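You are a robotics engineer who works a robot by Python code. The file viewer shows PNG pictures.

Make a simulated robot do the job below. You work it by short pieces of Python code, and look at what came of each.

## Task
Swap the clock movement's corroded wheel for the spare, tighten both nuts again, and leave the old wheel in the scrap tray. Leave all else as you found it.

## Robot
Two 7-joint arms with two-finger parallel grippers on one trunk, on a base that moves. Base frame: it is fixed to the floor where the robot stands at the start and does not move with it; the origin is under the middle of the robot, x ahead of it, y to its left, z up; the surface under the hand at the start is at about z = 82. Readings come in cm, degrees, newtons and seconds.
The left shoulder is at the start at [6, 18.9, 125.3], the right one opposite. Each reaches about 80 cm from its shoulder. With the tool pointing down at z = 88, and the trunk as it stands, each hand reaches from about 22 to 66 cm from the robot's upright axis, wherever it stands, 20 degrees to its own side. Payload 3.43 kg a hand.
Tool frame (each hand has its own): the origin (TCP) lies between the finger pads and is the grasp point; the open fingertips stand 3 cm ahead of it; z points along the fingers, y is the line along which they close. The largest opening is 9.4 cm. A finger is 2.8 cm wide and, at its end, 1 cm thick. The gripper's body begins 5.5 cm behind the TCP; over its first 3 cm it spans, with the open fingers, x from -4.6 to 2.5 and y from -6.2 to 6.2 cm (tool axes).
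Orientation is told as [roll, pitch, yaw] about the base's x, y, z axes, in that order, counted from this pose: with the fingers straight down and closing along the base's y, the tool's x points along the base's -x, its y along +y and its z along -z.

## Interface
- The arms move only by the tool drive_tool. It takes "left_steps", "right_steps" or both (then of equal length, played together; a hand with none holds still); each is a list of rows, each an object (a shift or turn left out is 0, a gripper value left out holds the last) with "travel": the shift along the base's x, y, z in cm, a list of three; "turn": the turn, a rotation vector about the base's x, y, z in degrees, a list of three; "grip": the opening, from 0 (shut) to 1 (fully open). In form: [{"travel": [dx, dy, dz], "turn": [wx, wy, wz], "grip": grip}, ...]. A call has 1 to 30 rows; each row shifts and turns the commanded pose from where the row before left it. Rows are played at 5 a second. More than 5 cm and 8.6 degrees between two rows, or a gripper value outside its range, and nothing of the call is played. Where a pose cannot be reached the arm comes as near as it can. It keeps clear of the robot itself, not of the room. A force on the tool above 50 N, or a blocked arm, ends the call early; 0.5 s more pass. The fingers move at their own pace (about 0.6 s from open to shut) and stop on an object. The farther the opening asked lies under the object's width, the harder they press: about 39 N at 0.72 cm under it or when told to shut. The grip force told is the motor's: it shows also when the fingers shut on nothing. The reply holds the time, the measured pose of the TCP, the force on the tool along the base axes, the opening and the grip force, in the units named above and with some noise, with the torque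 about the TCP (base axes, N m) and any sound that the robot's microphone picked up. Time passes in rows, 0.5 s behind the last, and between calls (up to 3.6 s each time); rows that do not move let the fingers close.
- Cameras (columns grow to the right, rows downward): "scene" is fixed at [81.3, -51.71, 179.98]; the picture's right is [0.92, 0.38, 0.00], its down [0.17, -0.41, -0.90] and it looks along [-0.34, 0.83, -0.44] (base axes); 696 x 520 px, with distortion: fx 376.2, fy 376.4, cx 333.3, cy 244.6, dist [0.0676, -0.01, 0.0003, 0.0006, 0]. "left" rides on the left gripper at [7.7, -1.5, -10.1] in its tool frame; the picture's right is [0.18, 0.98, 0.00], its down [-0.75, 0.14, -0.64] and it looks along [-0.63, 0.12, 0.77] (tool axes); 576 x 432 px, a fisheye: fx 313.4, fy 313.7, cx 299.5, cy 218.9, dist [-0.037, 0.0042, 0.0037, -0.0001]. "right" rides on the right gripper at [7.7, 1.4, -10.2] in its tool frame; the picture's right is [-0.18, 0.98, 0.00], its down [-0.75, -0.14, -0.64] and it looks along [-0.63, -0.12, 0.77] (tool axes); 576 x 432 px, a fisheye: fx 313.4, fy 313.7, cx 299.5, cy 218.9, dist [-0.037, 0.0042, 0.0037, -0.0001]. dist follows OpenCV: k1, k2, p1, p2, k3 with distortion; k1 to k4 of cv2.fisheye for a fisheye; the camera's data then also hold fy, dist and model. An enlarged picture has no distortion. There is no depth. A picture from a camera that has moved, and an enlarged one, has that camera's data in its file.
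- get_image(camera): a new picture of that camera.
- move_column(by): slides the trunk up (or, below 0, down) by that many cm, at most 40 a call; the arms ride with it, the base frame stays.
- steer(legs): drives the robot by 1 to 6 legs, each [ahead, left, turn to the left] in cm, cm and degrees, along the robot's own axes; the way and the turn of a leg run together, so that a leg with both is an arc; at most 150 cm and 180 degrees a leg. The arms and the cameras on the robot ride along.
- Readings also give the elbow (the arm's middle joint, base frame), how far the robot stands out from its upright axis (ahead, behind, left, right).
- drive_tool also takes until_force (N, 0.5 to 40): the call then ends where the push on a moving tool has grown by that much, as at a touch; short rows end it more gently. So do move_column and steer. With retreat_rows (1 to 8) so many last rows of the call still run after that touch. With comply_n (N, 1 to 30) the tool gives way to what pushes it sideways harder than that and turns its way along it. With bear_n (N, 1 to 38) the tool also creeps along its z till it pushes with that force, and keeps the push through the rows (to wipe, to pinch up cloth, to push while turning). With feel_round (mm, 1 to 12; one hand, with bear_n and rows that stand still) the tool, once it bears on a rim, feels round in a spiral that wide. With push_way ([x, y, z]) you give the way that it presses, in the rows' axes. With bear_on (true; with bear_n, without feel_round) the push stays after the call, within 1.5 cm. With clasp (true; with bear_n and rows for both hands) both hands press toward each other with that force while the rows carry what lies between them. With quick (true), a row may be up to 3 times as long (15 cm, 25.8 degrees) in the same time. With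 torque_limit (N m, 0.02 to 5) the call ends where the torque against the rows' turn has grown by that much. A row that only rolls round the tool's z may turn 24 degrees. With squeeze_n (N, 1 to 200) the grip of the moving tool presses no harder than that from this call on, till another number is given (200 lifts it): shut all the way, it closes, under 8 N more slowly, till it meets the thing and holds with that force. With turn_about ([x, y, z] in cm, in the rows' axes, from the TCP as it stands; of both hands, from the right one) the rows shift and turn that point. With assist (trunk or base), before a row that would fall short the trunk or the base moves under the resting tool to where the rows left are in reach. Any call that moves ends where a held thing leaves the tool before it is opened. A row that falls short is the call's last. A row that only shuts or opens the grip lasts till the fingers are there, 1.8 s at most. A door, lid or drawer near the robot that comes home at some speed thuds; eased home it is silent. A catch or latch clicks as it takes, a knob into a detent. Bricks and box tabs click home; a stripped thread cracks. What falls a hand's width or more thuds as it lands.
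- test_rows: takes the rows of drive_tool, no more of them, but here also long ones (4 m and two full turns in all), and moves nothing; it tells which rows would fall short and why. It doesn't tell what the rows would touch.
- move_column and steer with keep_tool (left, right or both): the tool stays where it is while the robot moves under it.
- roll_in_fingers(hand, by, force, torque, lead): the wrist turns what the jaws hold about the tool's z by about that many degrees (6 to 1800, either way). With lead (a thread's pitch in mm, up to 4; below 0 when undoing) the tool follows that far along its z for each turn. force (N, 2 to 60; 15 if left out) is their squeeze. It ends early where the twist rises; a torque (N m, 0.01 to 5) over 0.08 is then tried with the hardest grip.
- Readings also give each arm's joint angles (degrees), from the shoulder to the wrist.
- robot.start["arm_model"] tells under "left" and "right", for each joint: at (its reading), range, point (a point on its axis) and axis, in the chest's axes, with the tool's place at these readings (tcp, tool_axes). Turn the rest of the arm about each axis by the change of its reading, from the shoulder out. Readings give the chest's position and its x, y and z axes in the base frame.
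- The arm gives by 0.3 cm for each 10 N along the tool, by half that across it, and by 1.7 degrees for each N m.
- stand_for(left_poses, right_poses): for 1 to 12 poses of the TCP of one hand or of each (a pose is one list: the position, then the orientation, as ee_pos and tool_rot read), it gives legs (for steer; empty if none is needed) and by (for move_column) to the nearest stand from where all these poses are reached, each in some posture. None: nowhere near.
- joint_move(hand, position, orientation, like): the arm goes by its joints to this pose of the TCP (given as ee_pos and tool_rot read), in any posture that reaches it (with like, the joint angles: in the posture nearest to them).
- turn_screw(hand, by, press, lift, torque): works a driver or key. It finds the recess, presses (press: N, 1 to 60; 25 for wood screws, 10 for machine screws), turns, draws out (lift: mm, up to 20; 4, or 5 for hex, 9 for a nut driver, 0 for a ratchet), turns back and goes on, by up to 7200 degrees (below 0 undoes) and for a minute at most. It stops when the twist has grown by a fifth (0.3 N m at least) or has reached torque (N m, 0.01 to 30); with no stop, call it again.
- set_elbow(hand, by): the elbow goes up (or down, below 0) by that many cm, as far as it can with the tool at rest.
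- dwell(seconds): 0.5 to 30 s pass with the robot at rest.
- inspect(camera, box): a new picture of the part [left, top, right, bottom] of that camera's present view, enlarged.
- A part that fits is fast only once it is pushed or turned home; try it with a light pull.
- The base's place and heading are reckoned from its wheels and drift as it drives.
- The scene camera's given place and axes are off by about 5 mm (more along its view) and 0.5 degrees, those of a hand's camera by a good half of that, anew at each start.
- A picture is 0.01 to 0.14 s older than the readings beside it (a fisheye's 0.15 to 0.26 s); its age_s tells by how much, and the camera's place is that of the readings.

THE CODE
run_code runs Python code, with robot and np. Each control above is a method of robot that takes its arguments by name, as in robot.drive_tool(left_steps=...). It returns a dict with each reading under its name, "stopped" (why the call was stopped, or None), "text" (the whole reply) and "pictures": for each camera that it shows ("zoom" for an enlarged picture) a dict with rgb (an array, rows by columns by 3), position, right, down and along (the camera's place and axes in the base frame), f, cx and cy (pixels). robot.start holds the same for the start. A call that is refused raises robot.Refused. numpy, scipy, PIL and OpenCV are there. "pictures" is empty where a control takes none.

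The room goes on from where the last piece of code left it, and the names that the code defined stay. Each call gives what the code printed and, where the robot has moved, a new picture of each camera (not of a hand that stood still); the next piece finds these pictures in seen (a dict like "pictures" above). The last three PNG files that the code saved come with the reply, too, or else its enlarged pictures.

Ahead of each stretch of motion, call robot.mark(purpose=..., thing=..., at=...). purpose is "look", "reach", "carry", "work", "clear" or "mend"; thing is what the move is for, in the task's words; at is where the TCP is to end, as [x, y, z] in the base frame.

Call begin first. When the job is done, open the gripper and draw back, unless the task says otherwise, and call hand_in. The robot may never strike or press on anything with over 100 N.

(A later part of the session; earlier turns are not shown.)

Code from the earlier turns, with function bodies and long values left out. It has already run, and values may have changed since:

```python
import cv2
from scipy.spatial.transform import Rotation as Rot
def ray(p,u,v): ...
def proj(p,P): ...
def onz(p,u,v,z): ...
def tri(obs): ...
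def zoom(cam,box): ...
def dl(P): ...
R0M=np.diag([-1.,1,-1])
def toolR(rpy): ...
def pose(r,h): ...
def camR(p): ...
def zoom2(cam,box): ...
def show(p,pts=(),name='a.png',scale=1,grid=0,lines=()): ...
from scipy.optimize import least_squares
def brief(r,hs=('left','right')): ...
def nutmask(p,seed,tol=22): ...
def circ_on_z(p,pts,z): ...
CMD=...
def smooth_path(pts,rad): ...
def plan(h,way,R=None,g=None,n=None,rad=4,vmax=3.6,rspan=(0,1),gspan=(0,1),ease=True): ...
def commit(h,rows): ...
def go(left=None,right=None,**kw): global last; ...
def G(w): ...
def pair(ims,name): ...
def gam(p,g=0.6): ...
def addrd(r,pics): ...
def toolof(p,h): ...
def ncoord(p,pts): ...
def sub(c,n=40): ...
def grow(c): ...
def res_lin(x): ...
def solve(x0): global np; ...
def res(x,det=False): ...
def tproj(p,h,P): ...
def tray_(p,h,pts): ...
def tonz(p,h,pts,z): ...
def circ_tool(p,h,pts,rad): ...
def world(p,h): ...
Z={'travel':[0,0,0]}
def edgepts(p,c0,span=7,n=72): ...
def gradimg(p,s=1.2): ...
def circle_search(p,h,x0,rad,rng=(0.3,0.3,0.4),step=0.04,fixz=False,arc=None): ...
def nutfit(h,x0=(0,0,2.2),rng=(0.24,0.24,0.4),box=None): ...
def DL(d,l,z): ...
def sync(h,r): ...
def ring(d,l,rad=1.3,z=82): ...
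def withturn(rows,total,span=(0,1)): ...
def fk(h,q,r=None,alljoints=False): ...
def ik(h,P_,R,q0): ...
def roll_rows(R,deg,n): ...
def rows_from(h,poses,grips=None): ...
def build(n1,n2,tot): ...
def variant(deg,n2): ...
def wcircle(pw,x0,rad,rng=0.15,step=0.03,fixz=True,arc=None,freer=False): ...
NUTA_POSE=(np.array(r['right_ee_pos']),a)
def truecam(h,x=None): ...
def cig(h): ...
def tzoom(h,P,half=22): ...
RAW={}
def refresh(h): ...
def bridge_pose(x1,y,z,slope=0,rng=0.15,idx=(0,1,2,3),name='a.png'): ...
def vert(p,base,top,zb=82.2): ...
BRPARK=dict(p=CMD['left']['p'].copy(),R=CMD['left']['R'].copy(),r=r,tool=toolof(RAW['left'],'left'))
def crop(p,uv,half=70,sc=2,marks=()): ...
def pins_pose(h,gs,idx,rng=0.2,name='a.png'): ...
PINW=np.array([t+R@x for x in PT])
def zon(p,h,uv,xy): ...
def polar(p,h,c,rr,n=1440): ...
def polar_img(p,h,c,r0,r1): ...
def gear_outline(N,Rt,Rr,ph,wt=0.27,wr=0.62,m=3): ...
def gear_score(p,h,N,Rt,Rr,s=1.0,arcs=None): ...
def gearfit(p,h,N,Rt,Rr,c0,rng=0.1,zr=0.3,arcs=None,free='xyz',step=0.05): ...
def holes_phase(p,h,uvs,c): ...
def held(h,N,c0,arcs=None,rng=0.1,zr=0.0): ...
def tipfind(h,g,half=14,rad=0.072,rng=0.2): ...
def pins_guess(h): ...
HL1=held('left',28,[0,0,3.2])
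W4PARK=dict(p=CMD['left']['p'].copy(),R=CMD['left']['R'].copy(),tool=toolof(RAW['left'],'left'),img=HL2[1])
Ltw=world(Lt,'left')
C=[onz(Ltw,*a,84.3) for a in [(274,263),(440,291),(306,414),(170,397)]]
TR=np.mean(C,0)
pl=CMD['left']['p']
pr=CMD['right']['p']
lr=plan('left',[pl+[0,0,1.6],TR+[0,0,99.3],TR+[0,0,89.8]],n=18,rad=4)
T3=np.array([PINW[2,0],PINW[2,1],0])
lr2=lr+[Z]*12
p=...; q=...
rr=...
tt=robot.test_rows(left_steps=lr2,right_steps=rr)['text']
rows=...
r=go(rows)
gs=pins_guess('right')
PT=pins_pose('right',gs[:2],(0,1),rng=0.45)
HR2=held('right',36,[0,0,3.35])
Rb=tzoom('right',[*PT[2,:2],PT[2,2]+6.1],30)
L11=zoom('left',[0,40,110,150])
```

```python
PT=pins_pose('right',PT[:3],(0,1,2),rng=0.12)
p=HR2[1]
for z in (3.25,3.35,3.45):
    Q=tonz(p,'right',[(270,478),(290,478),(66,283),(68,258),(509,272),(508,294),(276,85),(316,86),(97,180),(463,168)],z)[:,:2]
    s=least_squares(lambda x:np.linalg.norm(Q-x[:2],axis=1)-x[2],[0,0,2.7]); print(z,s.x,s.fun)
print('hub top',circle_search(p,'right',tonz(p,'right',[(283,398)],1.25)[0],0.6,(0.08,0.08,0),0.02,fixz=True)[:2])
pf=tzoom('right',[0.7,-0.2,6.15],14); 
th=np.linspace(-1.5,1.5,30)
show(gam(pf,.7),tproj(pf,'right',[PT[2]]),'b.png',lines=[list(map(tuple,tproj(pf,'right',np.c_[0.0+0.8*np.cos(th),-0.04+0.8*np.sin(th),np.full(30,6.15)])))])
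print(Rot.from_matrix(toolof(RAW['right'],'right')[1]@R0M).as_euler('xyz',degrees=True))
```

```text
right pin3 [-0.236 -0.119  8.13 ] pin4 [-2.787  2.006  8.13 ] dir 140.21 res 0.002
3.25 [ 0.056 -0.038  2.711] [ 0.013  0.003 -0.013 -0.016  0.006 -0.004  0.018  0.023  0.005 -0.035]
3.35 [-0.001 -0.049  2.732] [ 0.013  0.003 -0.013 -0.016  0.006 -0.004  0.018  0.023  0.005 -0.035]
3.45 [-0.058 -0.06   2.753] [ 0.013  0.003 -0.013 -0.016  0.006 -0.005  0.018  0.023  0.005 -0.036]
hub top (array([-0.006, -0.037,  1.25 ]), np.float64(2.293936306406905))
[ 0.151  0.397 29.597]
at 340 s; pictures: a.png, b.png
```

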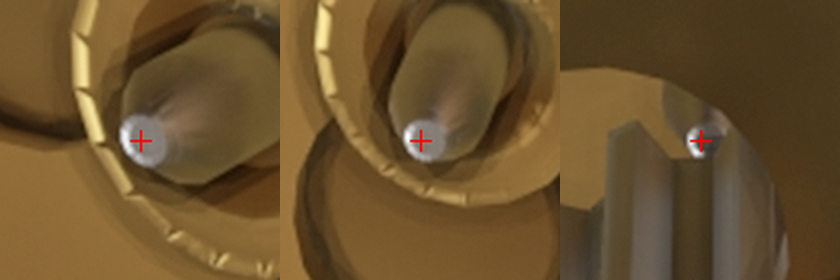

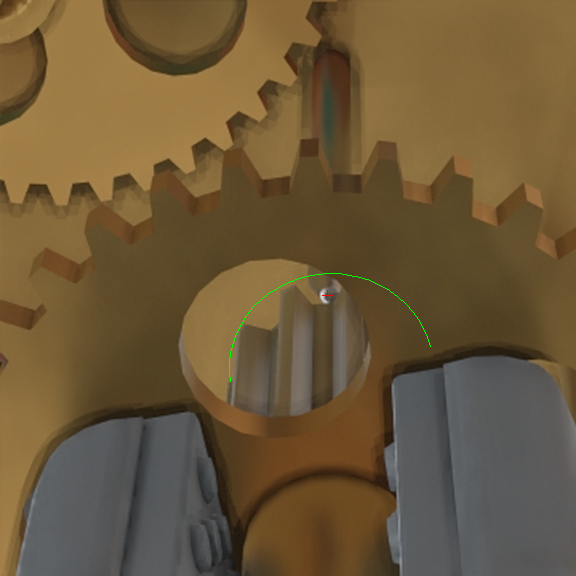

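```python
t,R=toolof(RAW['right'],'right'); FOOT=np.array([0,-0.045,6.15])
d=R@(PT[2]-FOOT); print(d)
robot.mark(purpose='carry',thing='the spare wheel',at=[52.0,21.5,90.85])
r=go(right=[{'travel':[d[0]*0.6,d[1]*0.6,-0.7]},{'travel':[d[0]*0.4,d[1]*0.4,-0.7]},{'travel':[0,0,-0.3]}]); addrd(r,seen)
refresh('right'); gs=PT+np.array([0.236,0.074,-1.7]); PT=pins_pose('right',gs[:2],(0,1),rng=0.3)
t,R=toolof(RAW['right'],'right'); d=R@(PT[2]-FOOT); print('to go',d)
S2=zoom('scene',[322,392,346,416]); show(gam(S2,.7),name='b.png')
```

```text
[ 0.227  0.05  -1.981]
right cmd [52.177 21.611 97.3  ]
t 340.7 stopped: None
right [51.83, 21.57, 97.21] [0.1, 0.4, 29.7] F [0.7, -0.3, -0.9] M [0.04, -0.02, -0.04] w 1.1 24.4
right joints allow a turn about the tool's z of: [140.0, -190.0]
right pin3 [-0.081 -0.206  6.491] pin4 [-2.635  1.915  6.491] dir 140.3 res 0.0
to go [ 0.148 -0.101 -0.341]
at 341 s; pictures: scene, right, a.png, b.png
```

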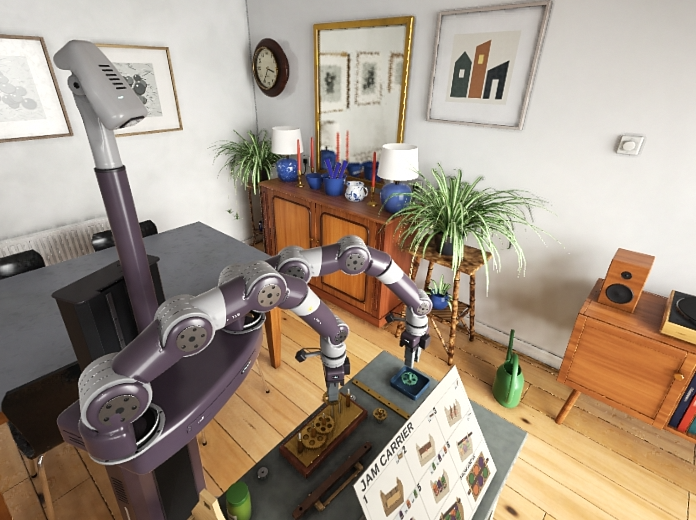

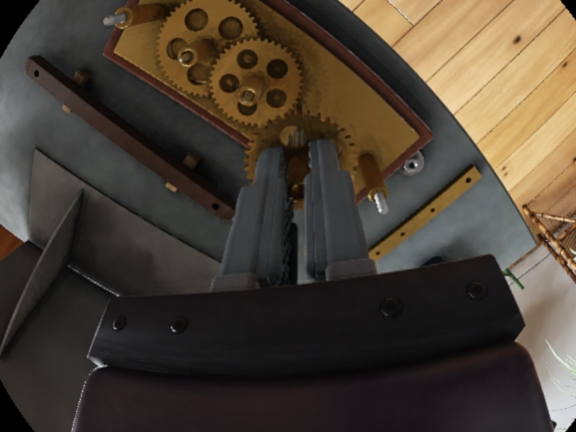

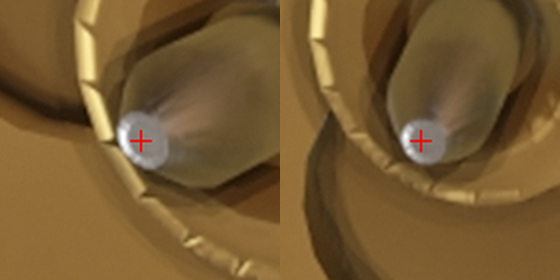

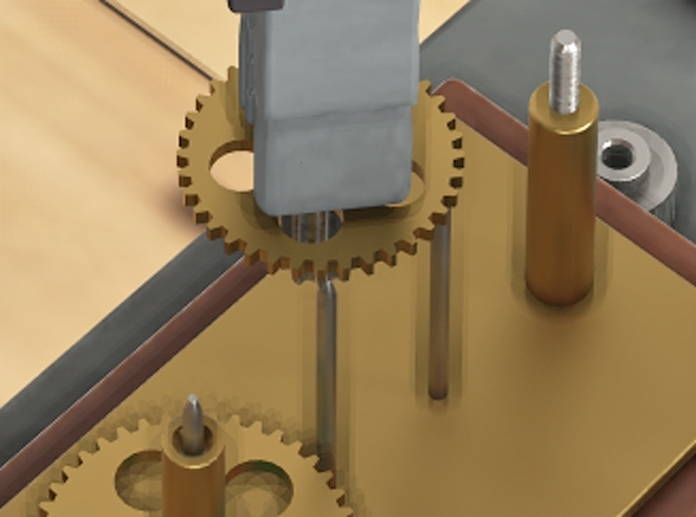

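```python
rows=[{'travel':[0.14,-0.09,-0.05]},{'travel':[0,0,-0.2]},{'travel':[0,0,-0.25]},{'travel':[0,0,-0.3]},{'travel':[0,0,-0.4]}]+[{'travel':[0,0,-0.5]}]*5
r=go(right=rows+[Z,Z],until_force=4); addrd(r,seen); print([l for l in r['text'].split('\n') if 'mean' in l])
refresh('right'); gs=pins_guess('right'); gs=PT-[ -0.081,-0.16,3.7 if not r['stopped'] else 97.21-r['right_ee_pos'][2]]; PT=pins_pose('right',gs[:2],(0,1),rng=0.3)
S2=zoom('scene',[318,392,350,424]); W2q=tzoom('right',[*PT[1,:2],PT[1,2]+4.05],65); pair([show(gam(S2,.7),name=None),show(gam(W2q,.7),name=None)],'b.png')
```

```text
right cmd [52.03 21.51 93.53]
t 343.6 stopped: stopped in row 12 (right hand): the force on the tool changed by as much as was asked; the commanded pose now lies on the row's line, as far along as the tool got
right [52.03, 21.51, 93.53] [0.2, 0.5, 29.7] F [-2.0, 1.5, -1.5] M [0.08, 0.07, -0.02] w 1.1 24.6
right joints allow a turn about the tool's z of: [140.0, -190.0]
stopped in row 12 (right hand): the force on the tool changed by as much as was asked; the commanded pose now lies on the row's line, as far along as the tool got
['left_mean force: [-0.08, 0.1, 0.09]', 'right_mean force: [-2.45, 2.58, 0.15]']
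right pin3 [0.051 0.006 2.782] pin4 [-2.501  2.13   2.782] dir 140.23 res 0.0
at 344 s; pictures: scene, right, a.png, b.png
```

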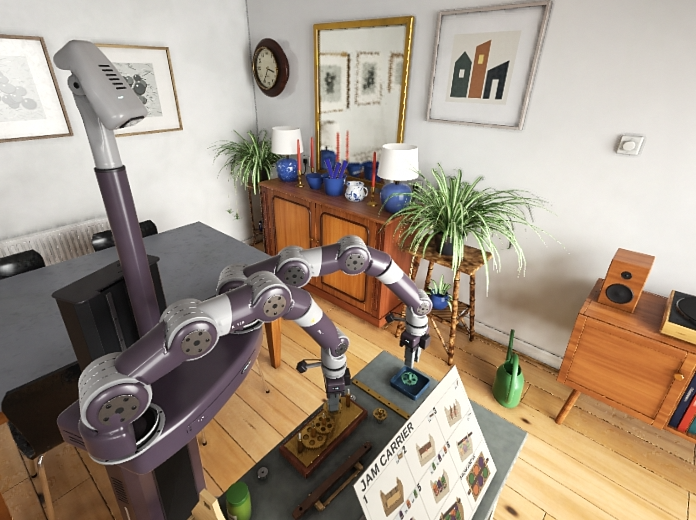

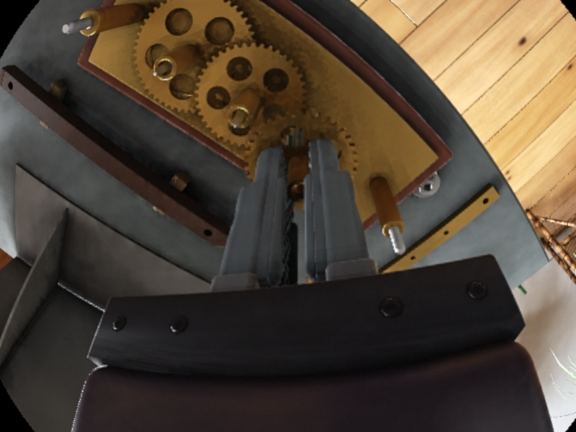

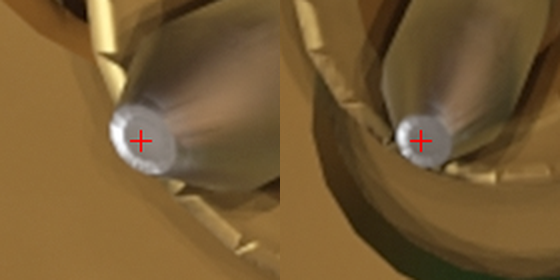

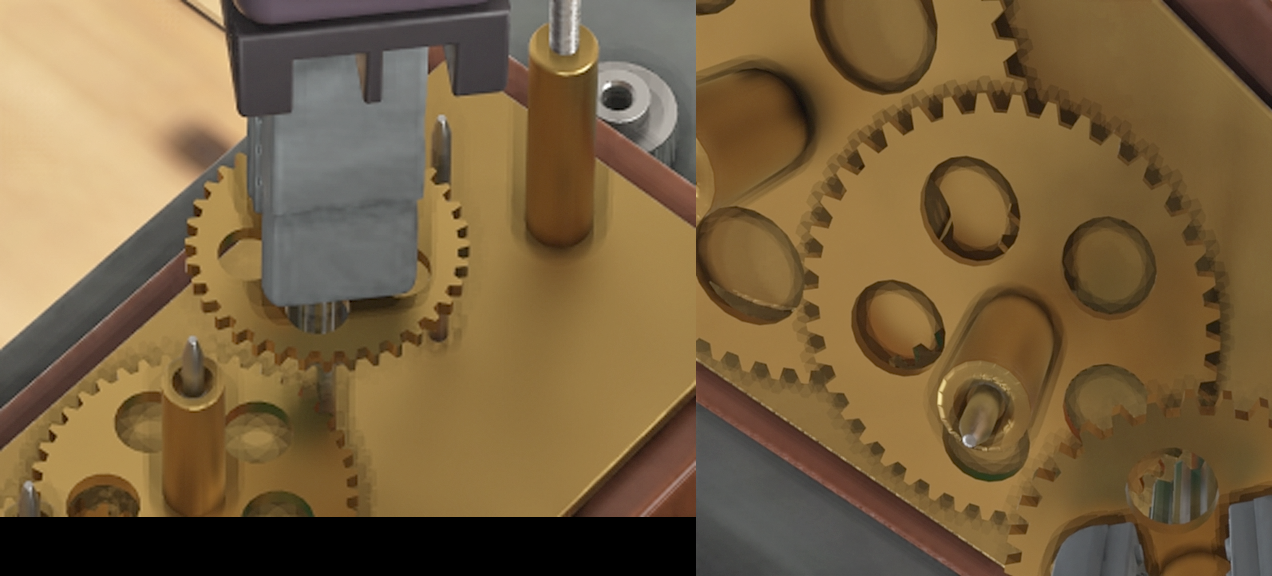

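```python
def mf(r,h): return np.array(r.get(h+'_mean force',r[h+'_ft_force']))
rows=[{'travel':[-0.06,0.06,-0.2]}]+[{'travel':[-0.004,0.004,-0.2]}]*5+[{'travel':[-0.006,0.006,-0.35]}]*3+[{'travel':[0,0,-0.15]}]*6
r=go(right=rows+[Z,Z],until_force=5); addrd(r,seen); print(mf(r,'right'))
dz=93.53-r['right_ee_pos'][2]
refresh('right'); gs=PT-[0.03,0.03,dz]; PT=pins_pose('right',gs[:2],(0,1),rng=0.3)
S2=zoom('scene',[318,396,350,428]); W2q=tzoom('right',[*PT[1,:2],PT[1,2]+4.05],65); pair([show(gam(S2,.7),name=None),show(gam(W2q,.7),name=None)],'b.png')
```

```text
right cmd [51.94 21.68 90.85]
t 347.1 stopped: stopped in row 15 (right hand): the force on the tool changed by as much as was asked; the commanded pose now lies on the row's line, as far along as the tool got
right [51.94, 21.68, 90.85] [0.0, 0.5, 29.7] F [0.5, -1.8, 0.5] M [-0.07, -0.01, 0.02] w 1.09 24.3
right joints allow a turn about the tool's z of: [140.0, -190.0]
stopped in row 15 (right hand): the force on the tool changed by as much as was asked; the commanded pose now lies on the row's line, as far along as the tool got
[ 0.5 -1.8  0.5]
right pin3 [ 0.074 -0.12   0.122] pin4 [-2.476  2.006  0.122] dir 140.18 res 0.0
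at 347 s; pictures: scene, right, a.png, b.png
```

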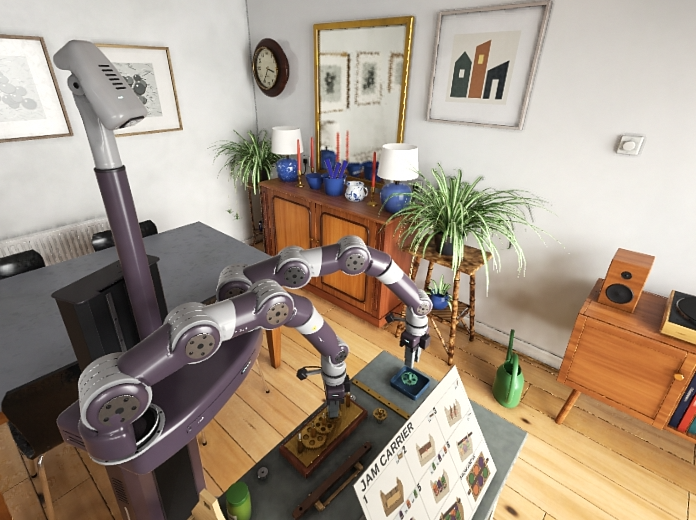

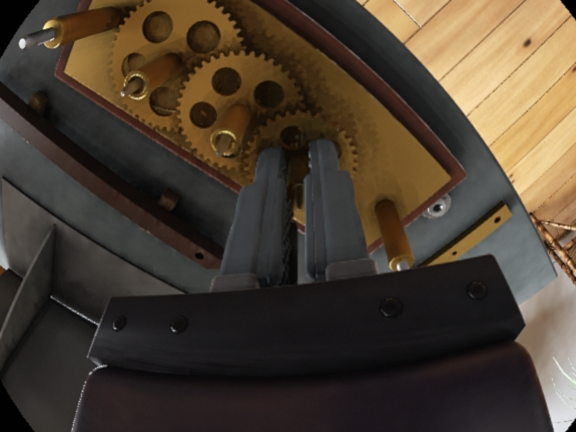

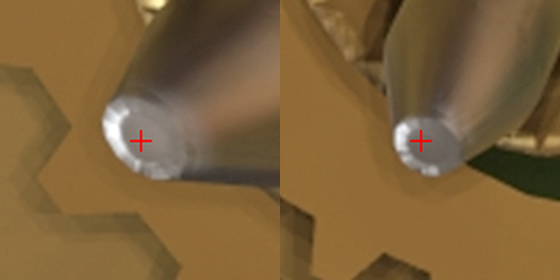

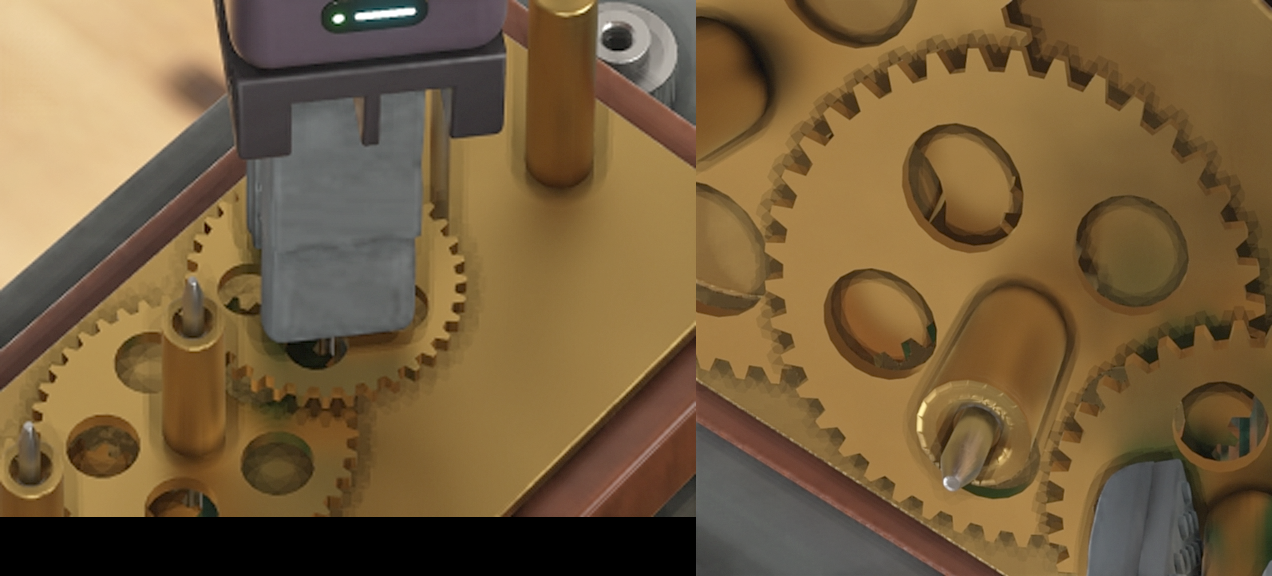

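```python
CMD['right']['g']=G(1.1); CMD['right']['R']=toolR([0,0.4,29.7])
pr=CMD['right']['p']; NAp=NUTA_POSE[0].copy()
robot.mark(purpose='clear',thing='the spare wheel',at=[NAp[0],NAp[1],96.5])
r=go(right=[dict(Z,grip=G(1.6)),dict(Z,grip=G(2.2))]); 
rr=plan('right',[pr+[0,0,6.3],[NAp[0],NAp[1],96.5]],toolR([0,0,-20]),G(3.8),n=16,rad=2.5,rspan=(0.3,1),gspan=(0.5,1))
pk=W4PARK['p']
lr=[Z]*4+plan('left',[[pk[0],pk[1],95.2],[pk[0]+0.03,pk[1]-0.07,88.75]],W4PARK['R'],G(2.3),n=12,rad=2.5)
tt=robot.test_rows(left_steps=lr,right_steps=rr)['text']; print(tt); assert tt.startswith('every')
robot.mark(purpose='reach',thing='the small wheel',at=[pk[0],pk[1],88.7])
r=go(lr,rr); addrd(r,seen); print(r['left_joint angles'],r['right_joint angles'])
refresh('left'); p=tzoom('left',[0,0,3.2],60); S2=zoom('scene',[310,390,360,440])
print('hub top',circle_search(p,'left',[0,0,1.95],0.6,(0.25,0.25,0),0.03,fixz=True)[:2])
pair([show(gam(p,.8),name=None),show(gam(W4PARK['img'],.8),name=None),show(gam(S2,.7),name=None)],'b.png')
```

```text
right cmd [51.94 21.68 90.85]
t 347.6 stopped: None
right [52.0, 21.82, 90.79] [0.5, 0.5, 29.7] F [0.1, -0.1, -0.6] M [0.01, 0.02, -0.01] w 2.17 0.0
right joints allow a turn about the tool's z of: [140.0, -190.0]
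right hand would fall short: row 10, 11, 12, 13, 14, 15 (row 10: the arm would meet the robot's body; short by 0.4 cm and 1.0 degrees; the last pose is in reach with the trunk moved by 5.0 cm; with assist the robot looks for a place from which the rows are in reach)
Traceback (most recent call last):
  File "code76", line 9, in <module>
    tt=robot.test_rows(left_steps=lr,right_steps=rr)['text']; print(tt); assert tt.startswith('every')
                                                                                ~~~~~~~~~~~~~^^^^^^^^^
AssertionError
at 348 s; pictures: scene, right
```

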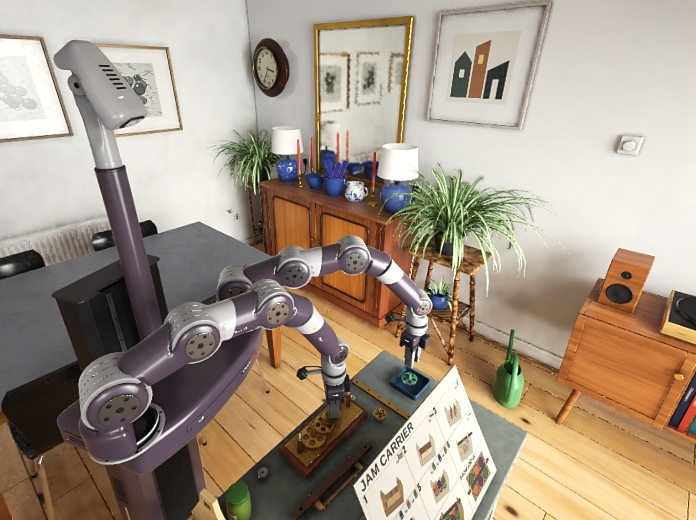

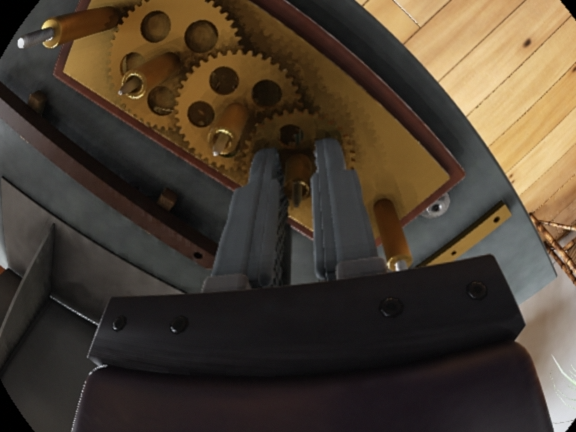

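```python
rr=plan('right',[pr+[0,0,6.3],DL(43,24,97.2),[NAp[0],NAp[1],96.5]],toolR([0,0,160]),G(3.8),n=26,rad=2.5,rspan=(0.2,1),gspan=(0.5,1))
lr=[Z]*12+plan('left',[[pk[0],pk[1],95.2],[pk[0]+0.03,pk[1]-0.07,88.75]],W4PARK['R'],G(2.3),n=14,rad=2.5)
print(max(np.linalg.norm(w['turn']) for w in rr))
tt=robot.test_rows(left_steps=lr,right_steps=rr)['text']; print(tt); assert tt.startswith('every')
robot.mark(purpose='reach',thing='the small wheel',at=[pk[0],pk[1],88.7])
r=go(lr,rr); addrd(r,seen); print(r['left_joint angles'],r['right_joint angles'])
refresh('left'); p=tzoom('left',[0,0,3.2],60); S2=zoom('scene',[310,390,360,440])
print('hub top',circle_search(p,'left',[0,0,1.95],0.6,(0.25,0.25,0),0.03,fixz=True)[:2])
pair([show(gam(p,.8),name=None),show(gam(W4PARK['img'],.8),name=None),show(gam(S2,.7),name=None)],'b.png')
```

```text
8.352584828282156
every row is in reach
left cmd [64.53 28.45 88.75]
right cmd [40.47  1.64 96.5 ]
t 353.2 stopped: None
left [64.46, 28.39, 88.81] [0.1, 0.2, -20.5] F [-0.9, -0.8, 1.1] M [0.03, 0.0, -0.02] w 2.32 0.1
right [40.46, 1.61, 96.66] [0.2, -0.2, 159.6] F [0.0, -0.2, -0.6] M [0.0, 0.0, -0.01] w 3.87 0.1
left joints allow a turn about the tool's z of: [140.0, -200.0]
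right joints allow a turn about the tool's z of: [80.0, -140.0]
[12.5, 61.2, 11.4, 92.1, -0.4, 15.3, -32.6] [-51.6, 24.6, 37.4, 119.1, -8.2, -1.0, -100.0]
hub top (array([0.059, 0.158, 1.95 ]), np.float64(3.972053921533307))
at 353 s; pictures: scene, right, left, b.png
```

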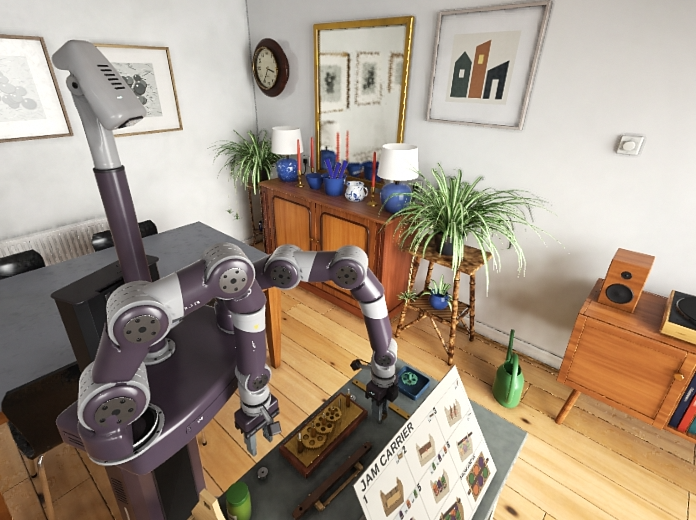

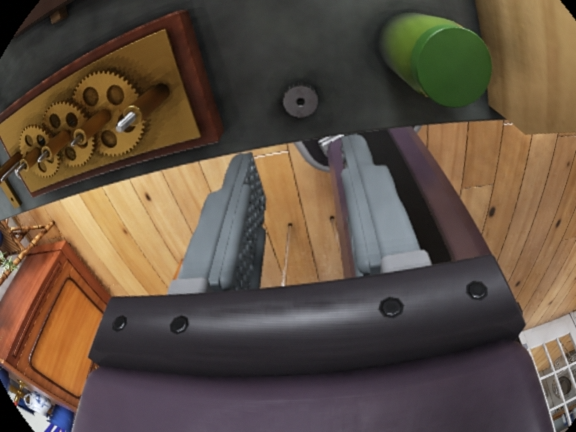

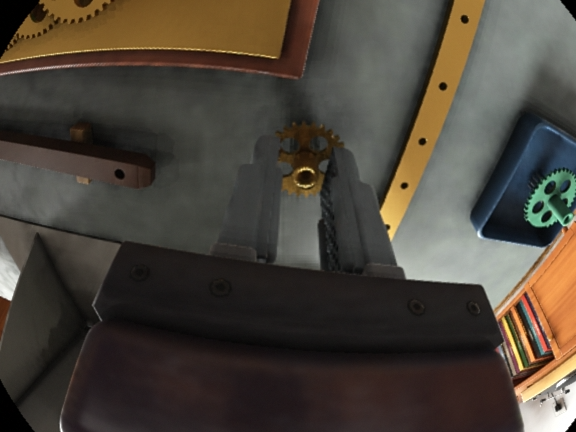

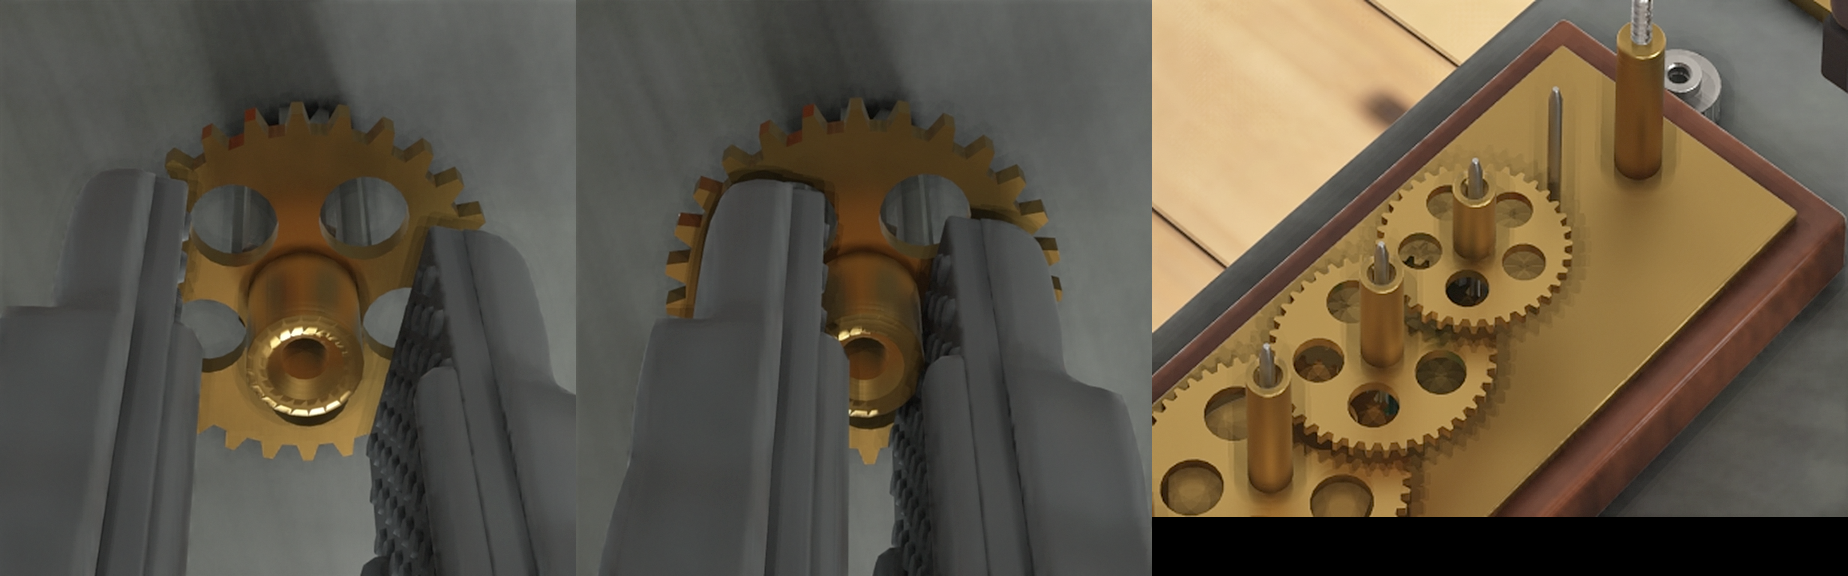

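```python
dL=CMD['left']['R']@np.array([0.0,0.16,0.12])
r=go([{'travel':dL.tolist()},dict(Z,grip=G(1.6)),dict(Z,grip=0),Z,Z],squeeze_n=30)
robot.mark(purpose='carry',thing='the small wheel',at=[53.2,24.6,91.45])
pl=CMD['left']['p']; tg=np.array([53.2,24.62,98.4])
lr=plan('left',[pl+[0,0,9.6],DL(47,44.5,98.7),tg],n=11,rad=3)
tt=robot.test_rows(left_steps=lr)['text']; print(tt); assert tt.startswith('every')
r=go(lr); addrd(r,seen); print(r['left_joint angles'])
refresh('left'); gs=pins_guess('left'); PT=pins_pose('left',gs[:3],(0,1,2),rng=0.3)
p=tzoom('left',[0,0,3.2],60)
def match(a,b,box):
    A=cv2.cvtColor(np.asarray(a['rgb']).astype(np.uint8),cv2.COLOR_RGB2GRAY).astype(np.float32);B=cv2.cvtColor(np.asarray(b['rgb']).astype(np.uint8),cv2.COLOR_RGB2GRAY).astype(np.float32)
    f=lambda I:np.hypot(cv2.Sobel(cv2.GaussianBlur(I,(0,0),1),cv2.CV_32F,1,0),cv2.Sobel(cv2.GaussianBlur(I,(0,0),1),cv2.CV_32F,0,1))**0.5
    l,t,r_,b_=box; m=cv2.matchTemplate(f(B)[t-25:b_+25,l-25:r_+25],f(A)[t:b_,l:r_],cv2.TM_CCOEFF_NORMED); v,u=np.unravel_index(m.argmax(),m.shape); return u-25,v-25,round(float(m.max()),2)
print('shift vs first grip',match(HL1[1],p,(180,90,440,170)),match(HL1[1],p,(272,320,318,470)))
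S2=zoom('scene',[315,375,365,425])
pair([show(gam(p,.8),name=None),show(gam(HL1[1],.8),name=None),show(gam(S2,.7),name=None)],'b.png')
```

```text
left cmd [64.585 28.6   88.63 ]
t 354.7 stopped: None
left [64.42, 28.63, 88.61] [-0.2, 0.3, -20.4] F [-0.7, -0.1, 0.2] M [-0.01, 0.0, 0.0] w 1.11 26.3
left joints allow a turn about the tool's z of: [140.0, -200.0]
every row is in reach
left cmd [53.2  24.62 98.4 ]
t 357.3 stopped: None
left [53.23, 24.59, 98.57] [-0.3, 0.3, -20.4] F [0.1, 0.6, -0.7] M [0.03, -0.03, -0.04] w 1.11 26.0
left joints allow a turn about the tool's z of: [150.0, -200.0]
[10.0, 32.7, 19.5, 123.2, 0.3, 4.9, -30.8]
left pin3 [ 0.049 -3.336  7.755] pin4 [ 0.045 -0.016  7.755] dir 90.08 res 0.005
shift vs first grip (np.int64(-2), np.int64(6), 0.8) (np.int64(-1), np.int64(4), 0.83)
at 357 s; pictures: scene, left, a.png, b.png
```

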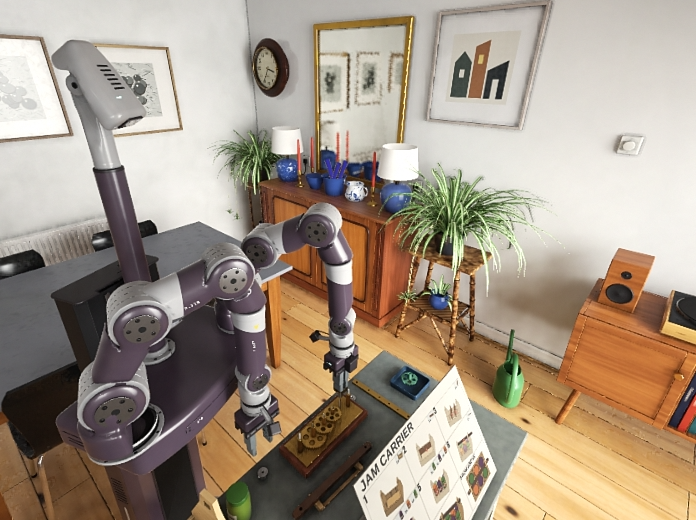

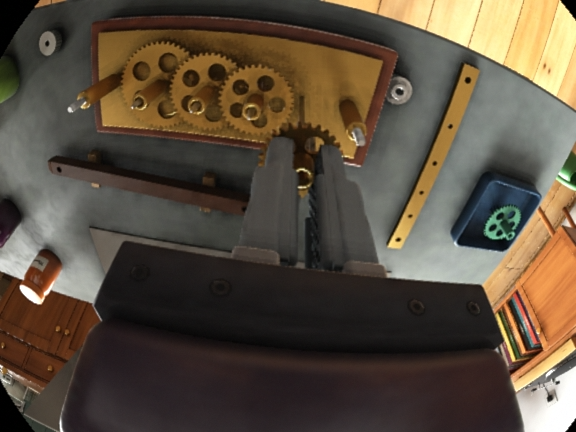

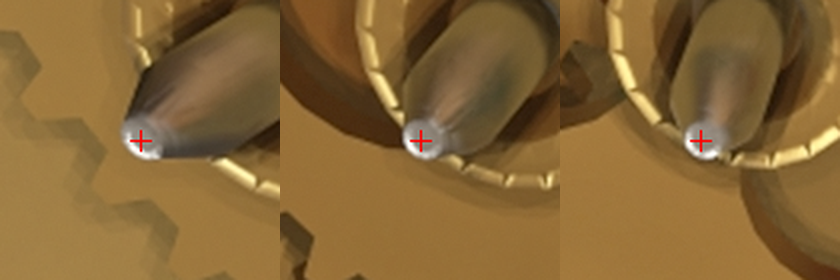

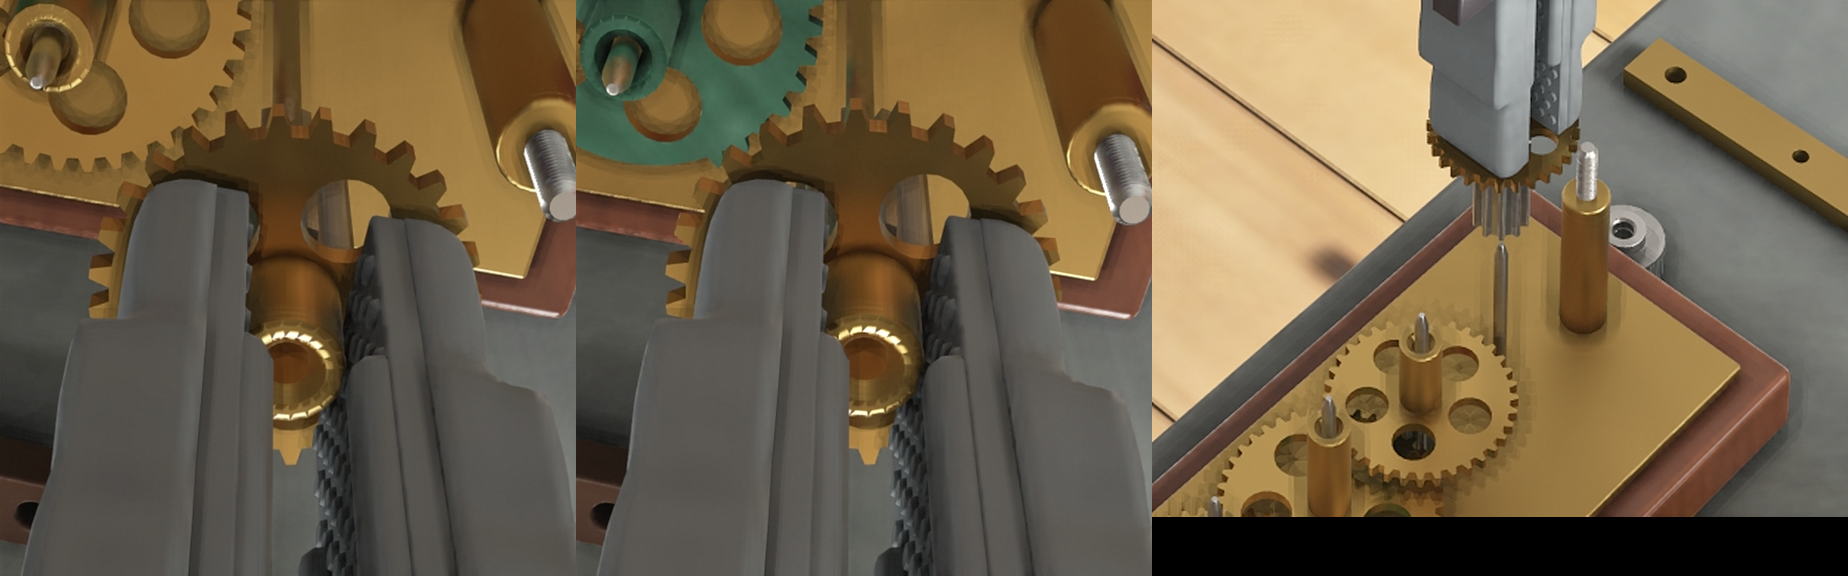

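```python
rows=[{'travel':[-0.03,0.0,-0.4],'turn':[0,0,1.5]},{'travel':[0,0,-0.3],'turn':[0,0,1.5]},{'travel':[0,0,-0.25]},{'travel':[0,0,-0.25]},{'travel':[0,0,-0.3]},{'travel':[-0.01,0,-0.4]}]+[{'travel':[-0.006,0,-0.5]}]*4+[{'travel':[0,0,-0.25]}]*3+[{'travel':[-0.006,0,-0.45]}]*4+[{'travel':[0,0,-0.15]}]*6
print(sum(w['travel'][2] for w in rows))
r=go(rows+[Z,Z],until_force=5); addrd(r,seen); print(mf(r,'left'))
refresh('left'); gs=pins_guess('left'); PT=pins_pose('left',gs[:3],(0,1,2),rng=0.3)
S2=zoom('scene',[315,385,365,435]); p=tzoom('left',[0,0,3.2],60); pair([show(gam(p,.8),name=None),show(gam(S2,.7),name=None)],'b.png')
```

```text
-7.35
left cmd [53.13 24.54 91.54]
t 362.2 stopped: stopped in row 22 (left hand): the force on the tool changed by as much as was asked; the commanded pose now lies on the row's line, as far along as the tool got
left [53.13, 24.54, 91.54] [-0.2, 0.1, -17.4] F [3.2, 0.1, 0.5] M [-0.01, -0.08, 0.02] w 1.11 26.2
left joints allow a turn about the tool's z of: [300.0, -360.0]
stopped in row 22 (left hand): the force on the tool changed by as much as was asked; the commanded pose now lies on the row's line, as far along as the tool got
[3.2 0.1 0.5]
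left pin3 [ 0.109 -3.323  0.815] pin4 [-0.074 -0.008  0.815] dir 93.16 res 0.009
at 362 s; pictures: scene, left, a.png, b.png
```

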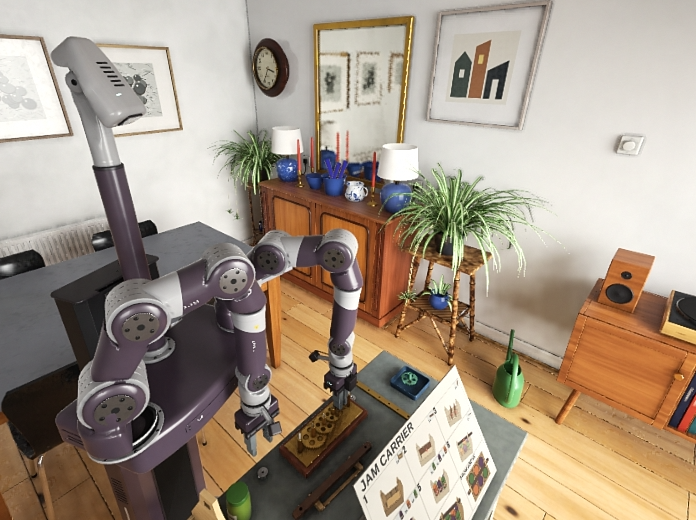

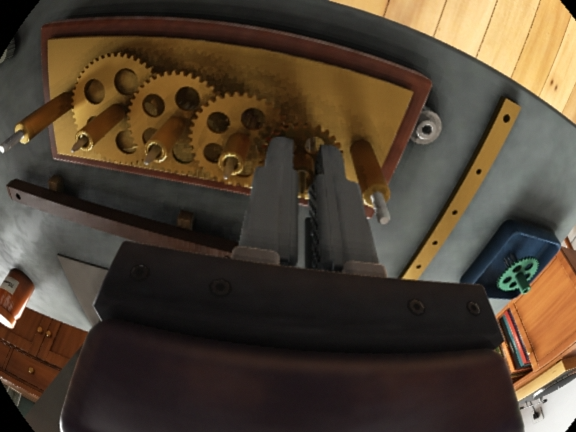

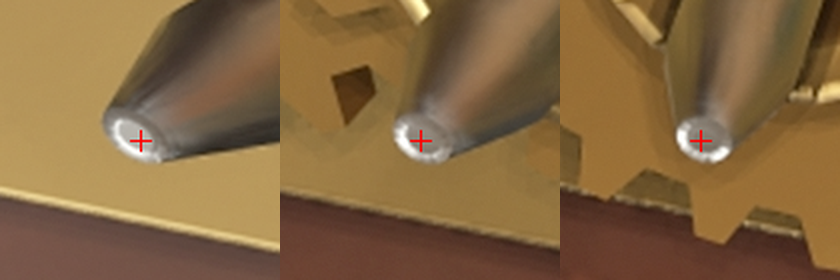

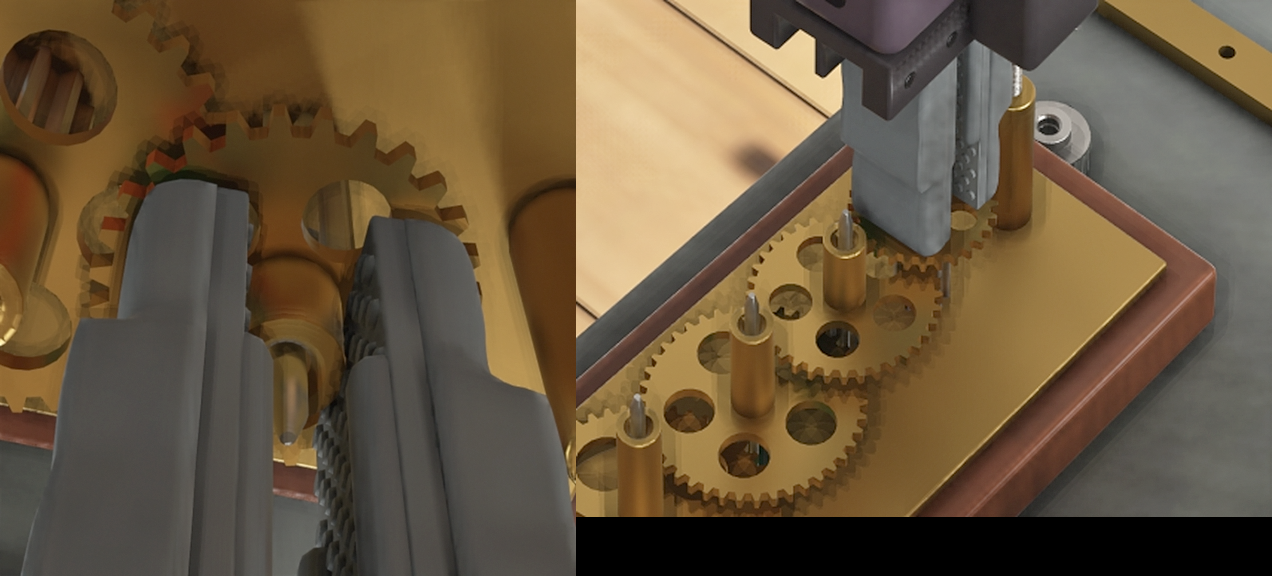

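```python
CMD['left']['g']=G(1.1)
robot.mark(purpose='clear',thing='the small wheel',at=[53.2,24.6,96.5])
r=go([dict(Z,grip=G(1.6)),dict(Z,grip=G(2.2))])
refresh('left'); p=tzoom('left',[0,0,3.2],60)
pl=CMD['left']['p']; pb=BRPARK['p']
lr=plan('left',[pl+[0,0,5.8],[pb[0],pb[1],97.0],[pb[0],pb[1],85.7]],toolR([0,0,-20.0]),G(3.0),n=14,rad=2.5,gspan=(0.35,0.7))
tt=robot.test_rows(left_steps=lr)['text']; print(tt); assert tt.startswith('every')
robot.mark(purpose='reach',thing='the bridge',at=[pb[0],pb[1],85.15])
r=go(lr); addrd(r,seen); print(r['left_joint angles'])
BP4,_=bridge_pose(4.98,-0.03,3.03,idx=(0,1,2),rng=0.3)
S2=zoom('scene',[290,380,370,460]); pair([show(gam(p,.8),name=None),show(gam(S2,.7),name=None)],'b.png')
```

```text
left cmd [53.13 24.54 91.54]
t 362.9 stopped: None
left [52.92, 24.58, 91.47] [-0.5, 0.3, -17.4] F [0.6, -0.9, -0.4] M [0.01, 0.01, 0.0] w 2.21 0.1
left joints allow a turn about the tool's z of: [300.0, -360.0]
every row is in reach
left cmd [62.8  36.61 85.7 ]
t 366.0 stopped: None
left [62.7, 36.71, 85.81] [0.0, 0.0, -19.9] F [0.4, -1.0, -0.1] M [-0.01, 0.02, 0.0] w 3.01 0.0
left joints allow a turn about the tool's z of: [120.0, -210.0]
[24.2, 67.3, 12.2, 84.9, -0.4, 15.4, -43.7]
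bridge x1,y,z [ 4.949 -0.158  3.27 ] deg 0.23 res [-0.001  0.002 -0.001 -0.     0.    -0.   ]
at 366 s; pictures: scene, left, a.png, b.png
```

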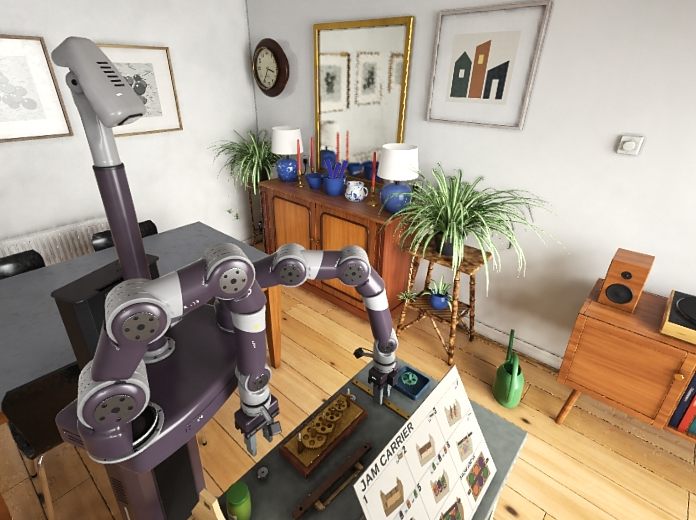

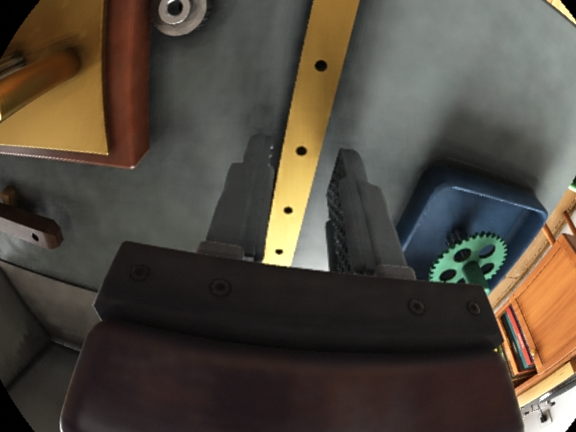

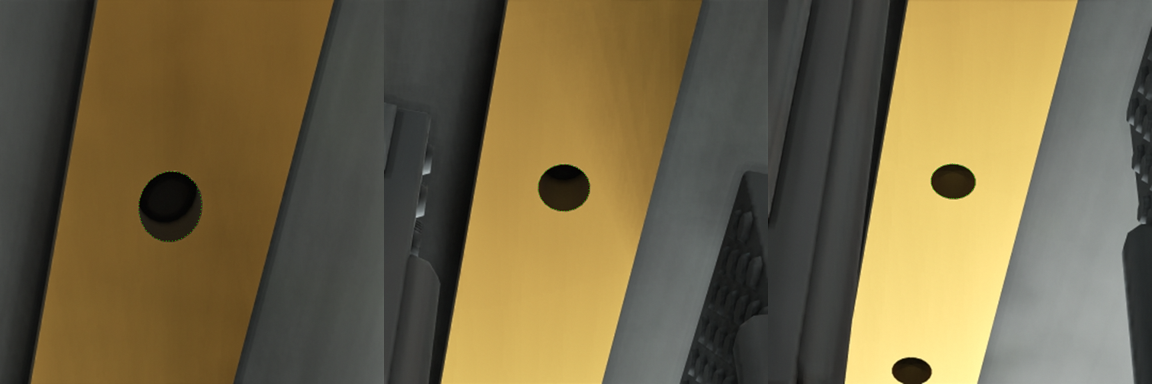

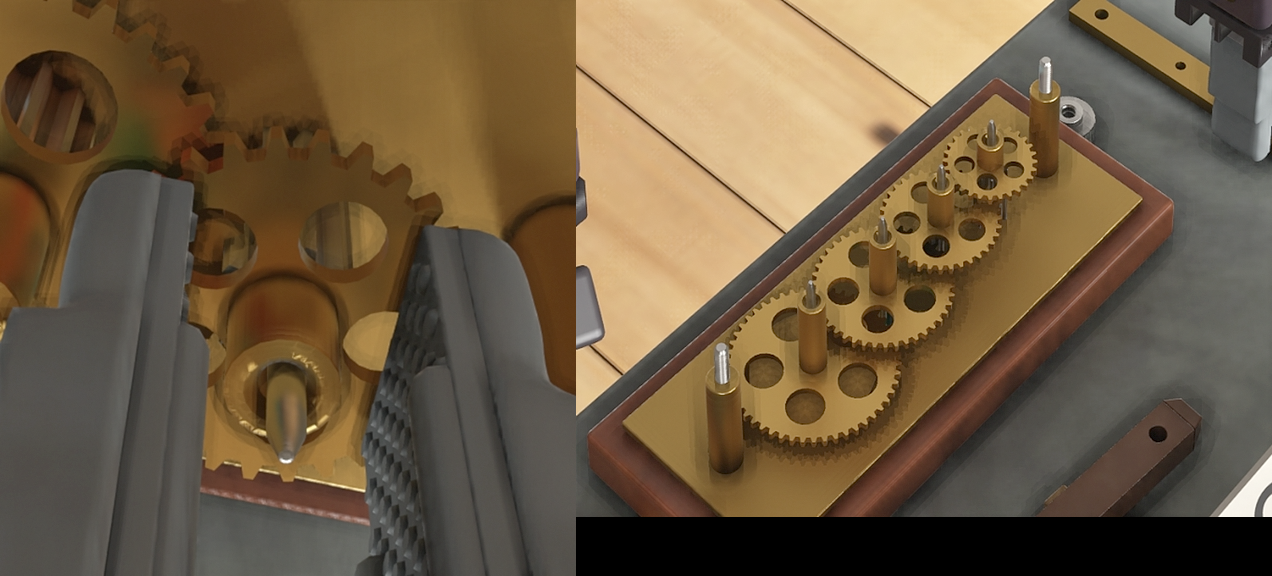

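```python
dL=CMD['left']['R']@np.array([-0.03,-0.13,0.5])
r=go([{'travel':dL.tolist(),'turn':[0,0,-0.15]},{'travel':[0,0,-0.18]},{'travel':[0,0,-0.1]},Z],until_force=4)
r=go([dict(Z,grip=G(2.3)),dict(Z,grip=0),Z,Z],squeeze_n=200); addrd(r,seen); print(mf(r,'left'))
BP5,_=bridge_pose(4.98,-0.03,2.45,idx=(0,1),rng=0.2)
```

```text
left cmd [62.784 36.478 84.92 ]
t 367.0 stopped: None
left [62.74, 36.49, 84.9] [0.0, 0.0, -20.3] F [0.5, -0.1, 1.8] M [0.0, -0.01, -0.05] w 3.01 0.0
left joints allow a turn about the tool's z of: [120.0, -210.0]
left cmd [62.784 36.478 84.92 ]
t 368.4 stopped: None
left [62.77, 36.5, 84.91] [-0.1, 0.0, -20.3] F [-0.8, -0.2, 1.4] M [0.09, 0.13, 0.02] w 1.76 39.1
left joints allow a turn about the tool's z of: [120.0, -210.0]
[-0.41  0.1   1.1 ]
bridge x1,y,z [ 5.038 -0.026  2.349] deg -0.2 res [ 0. -0. -0.  0.]
at 368 s; pictures: scene, left, a.png
```

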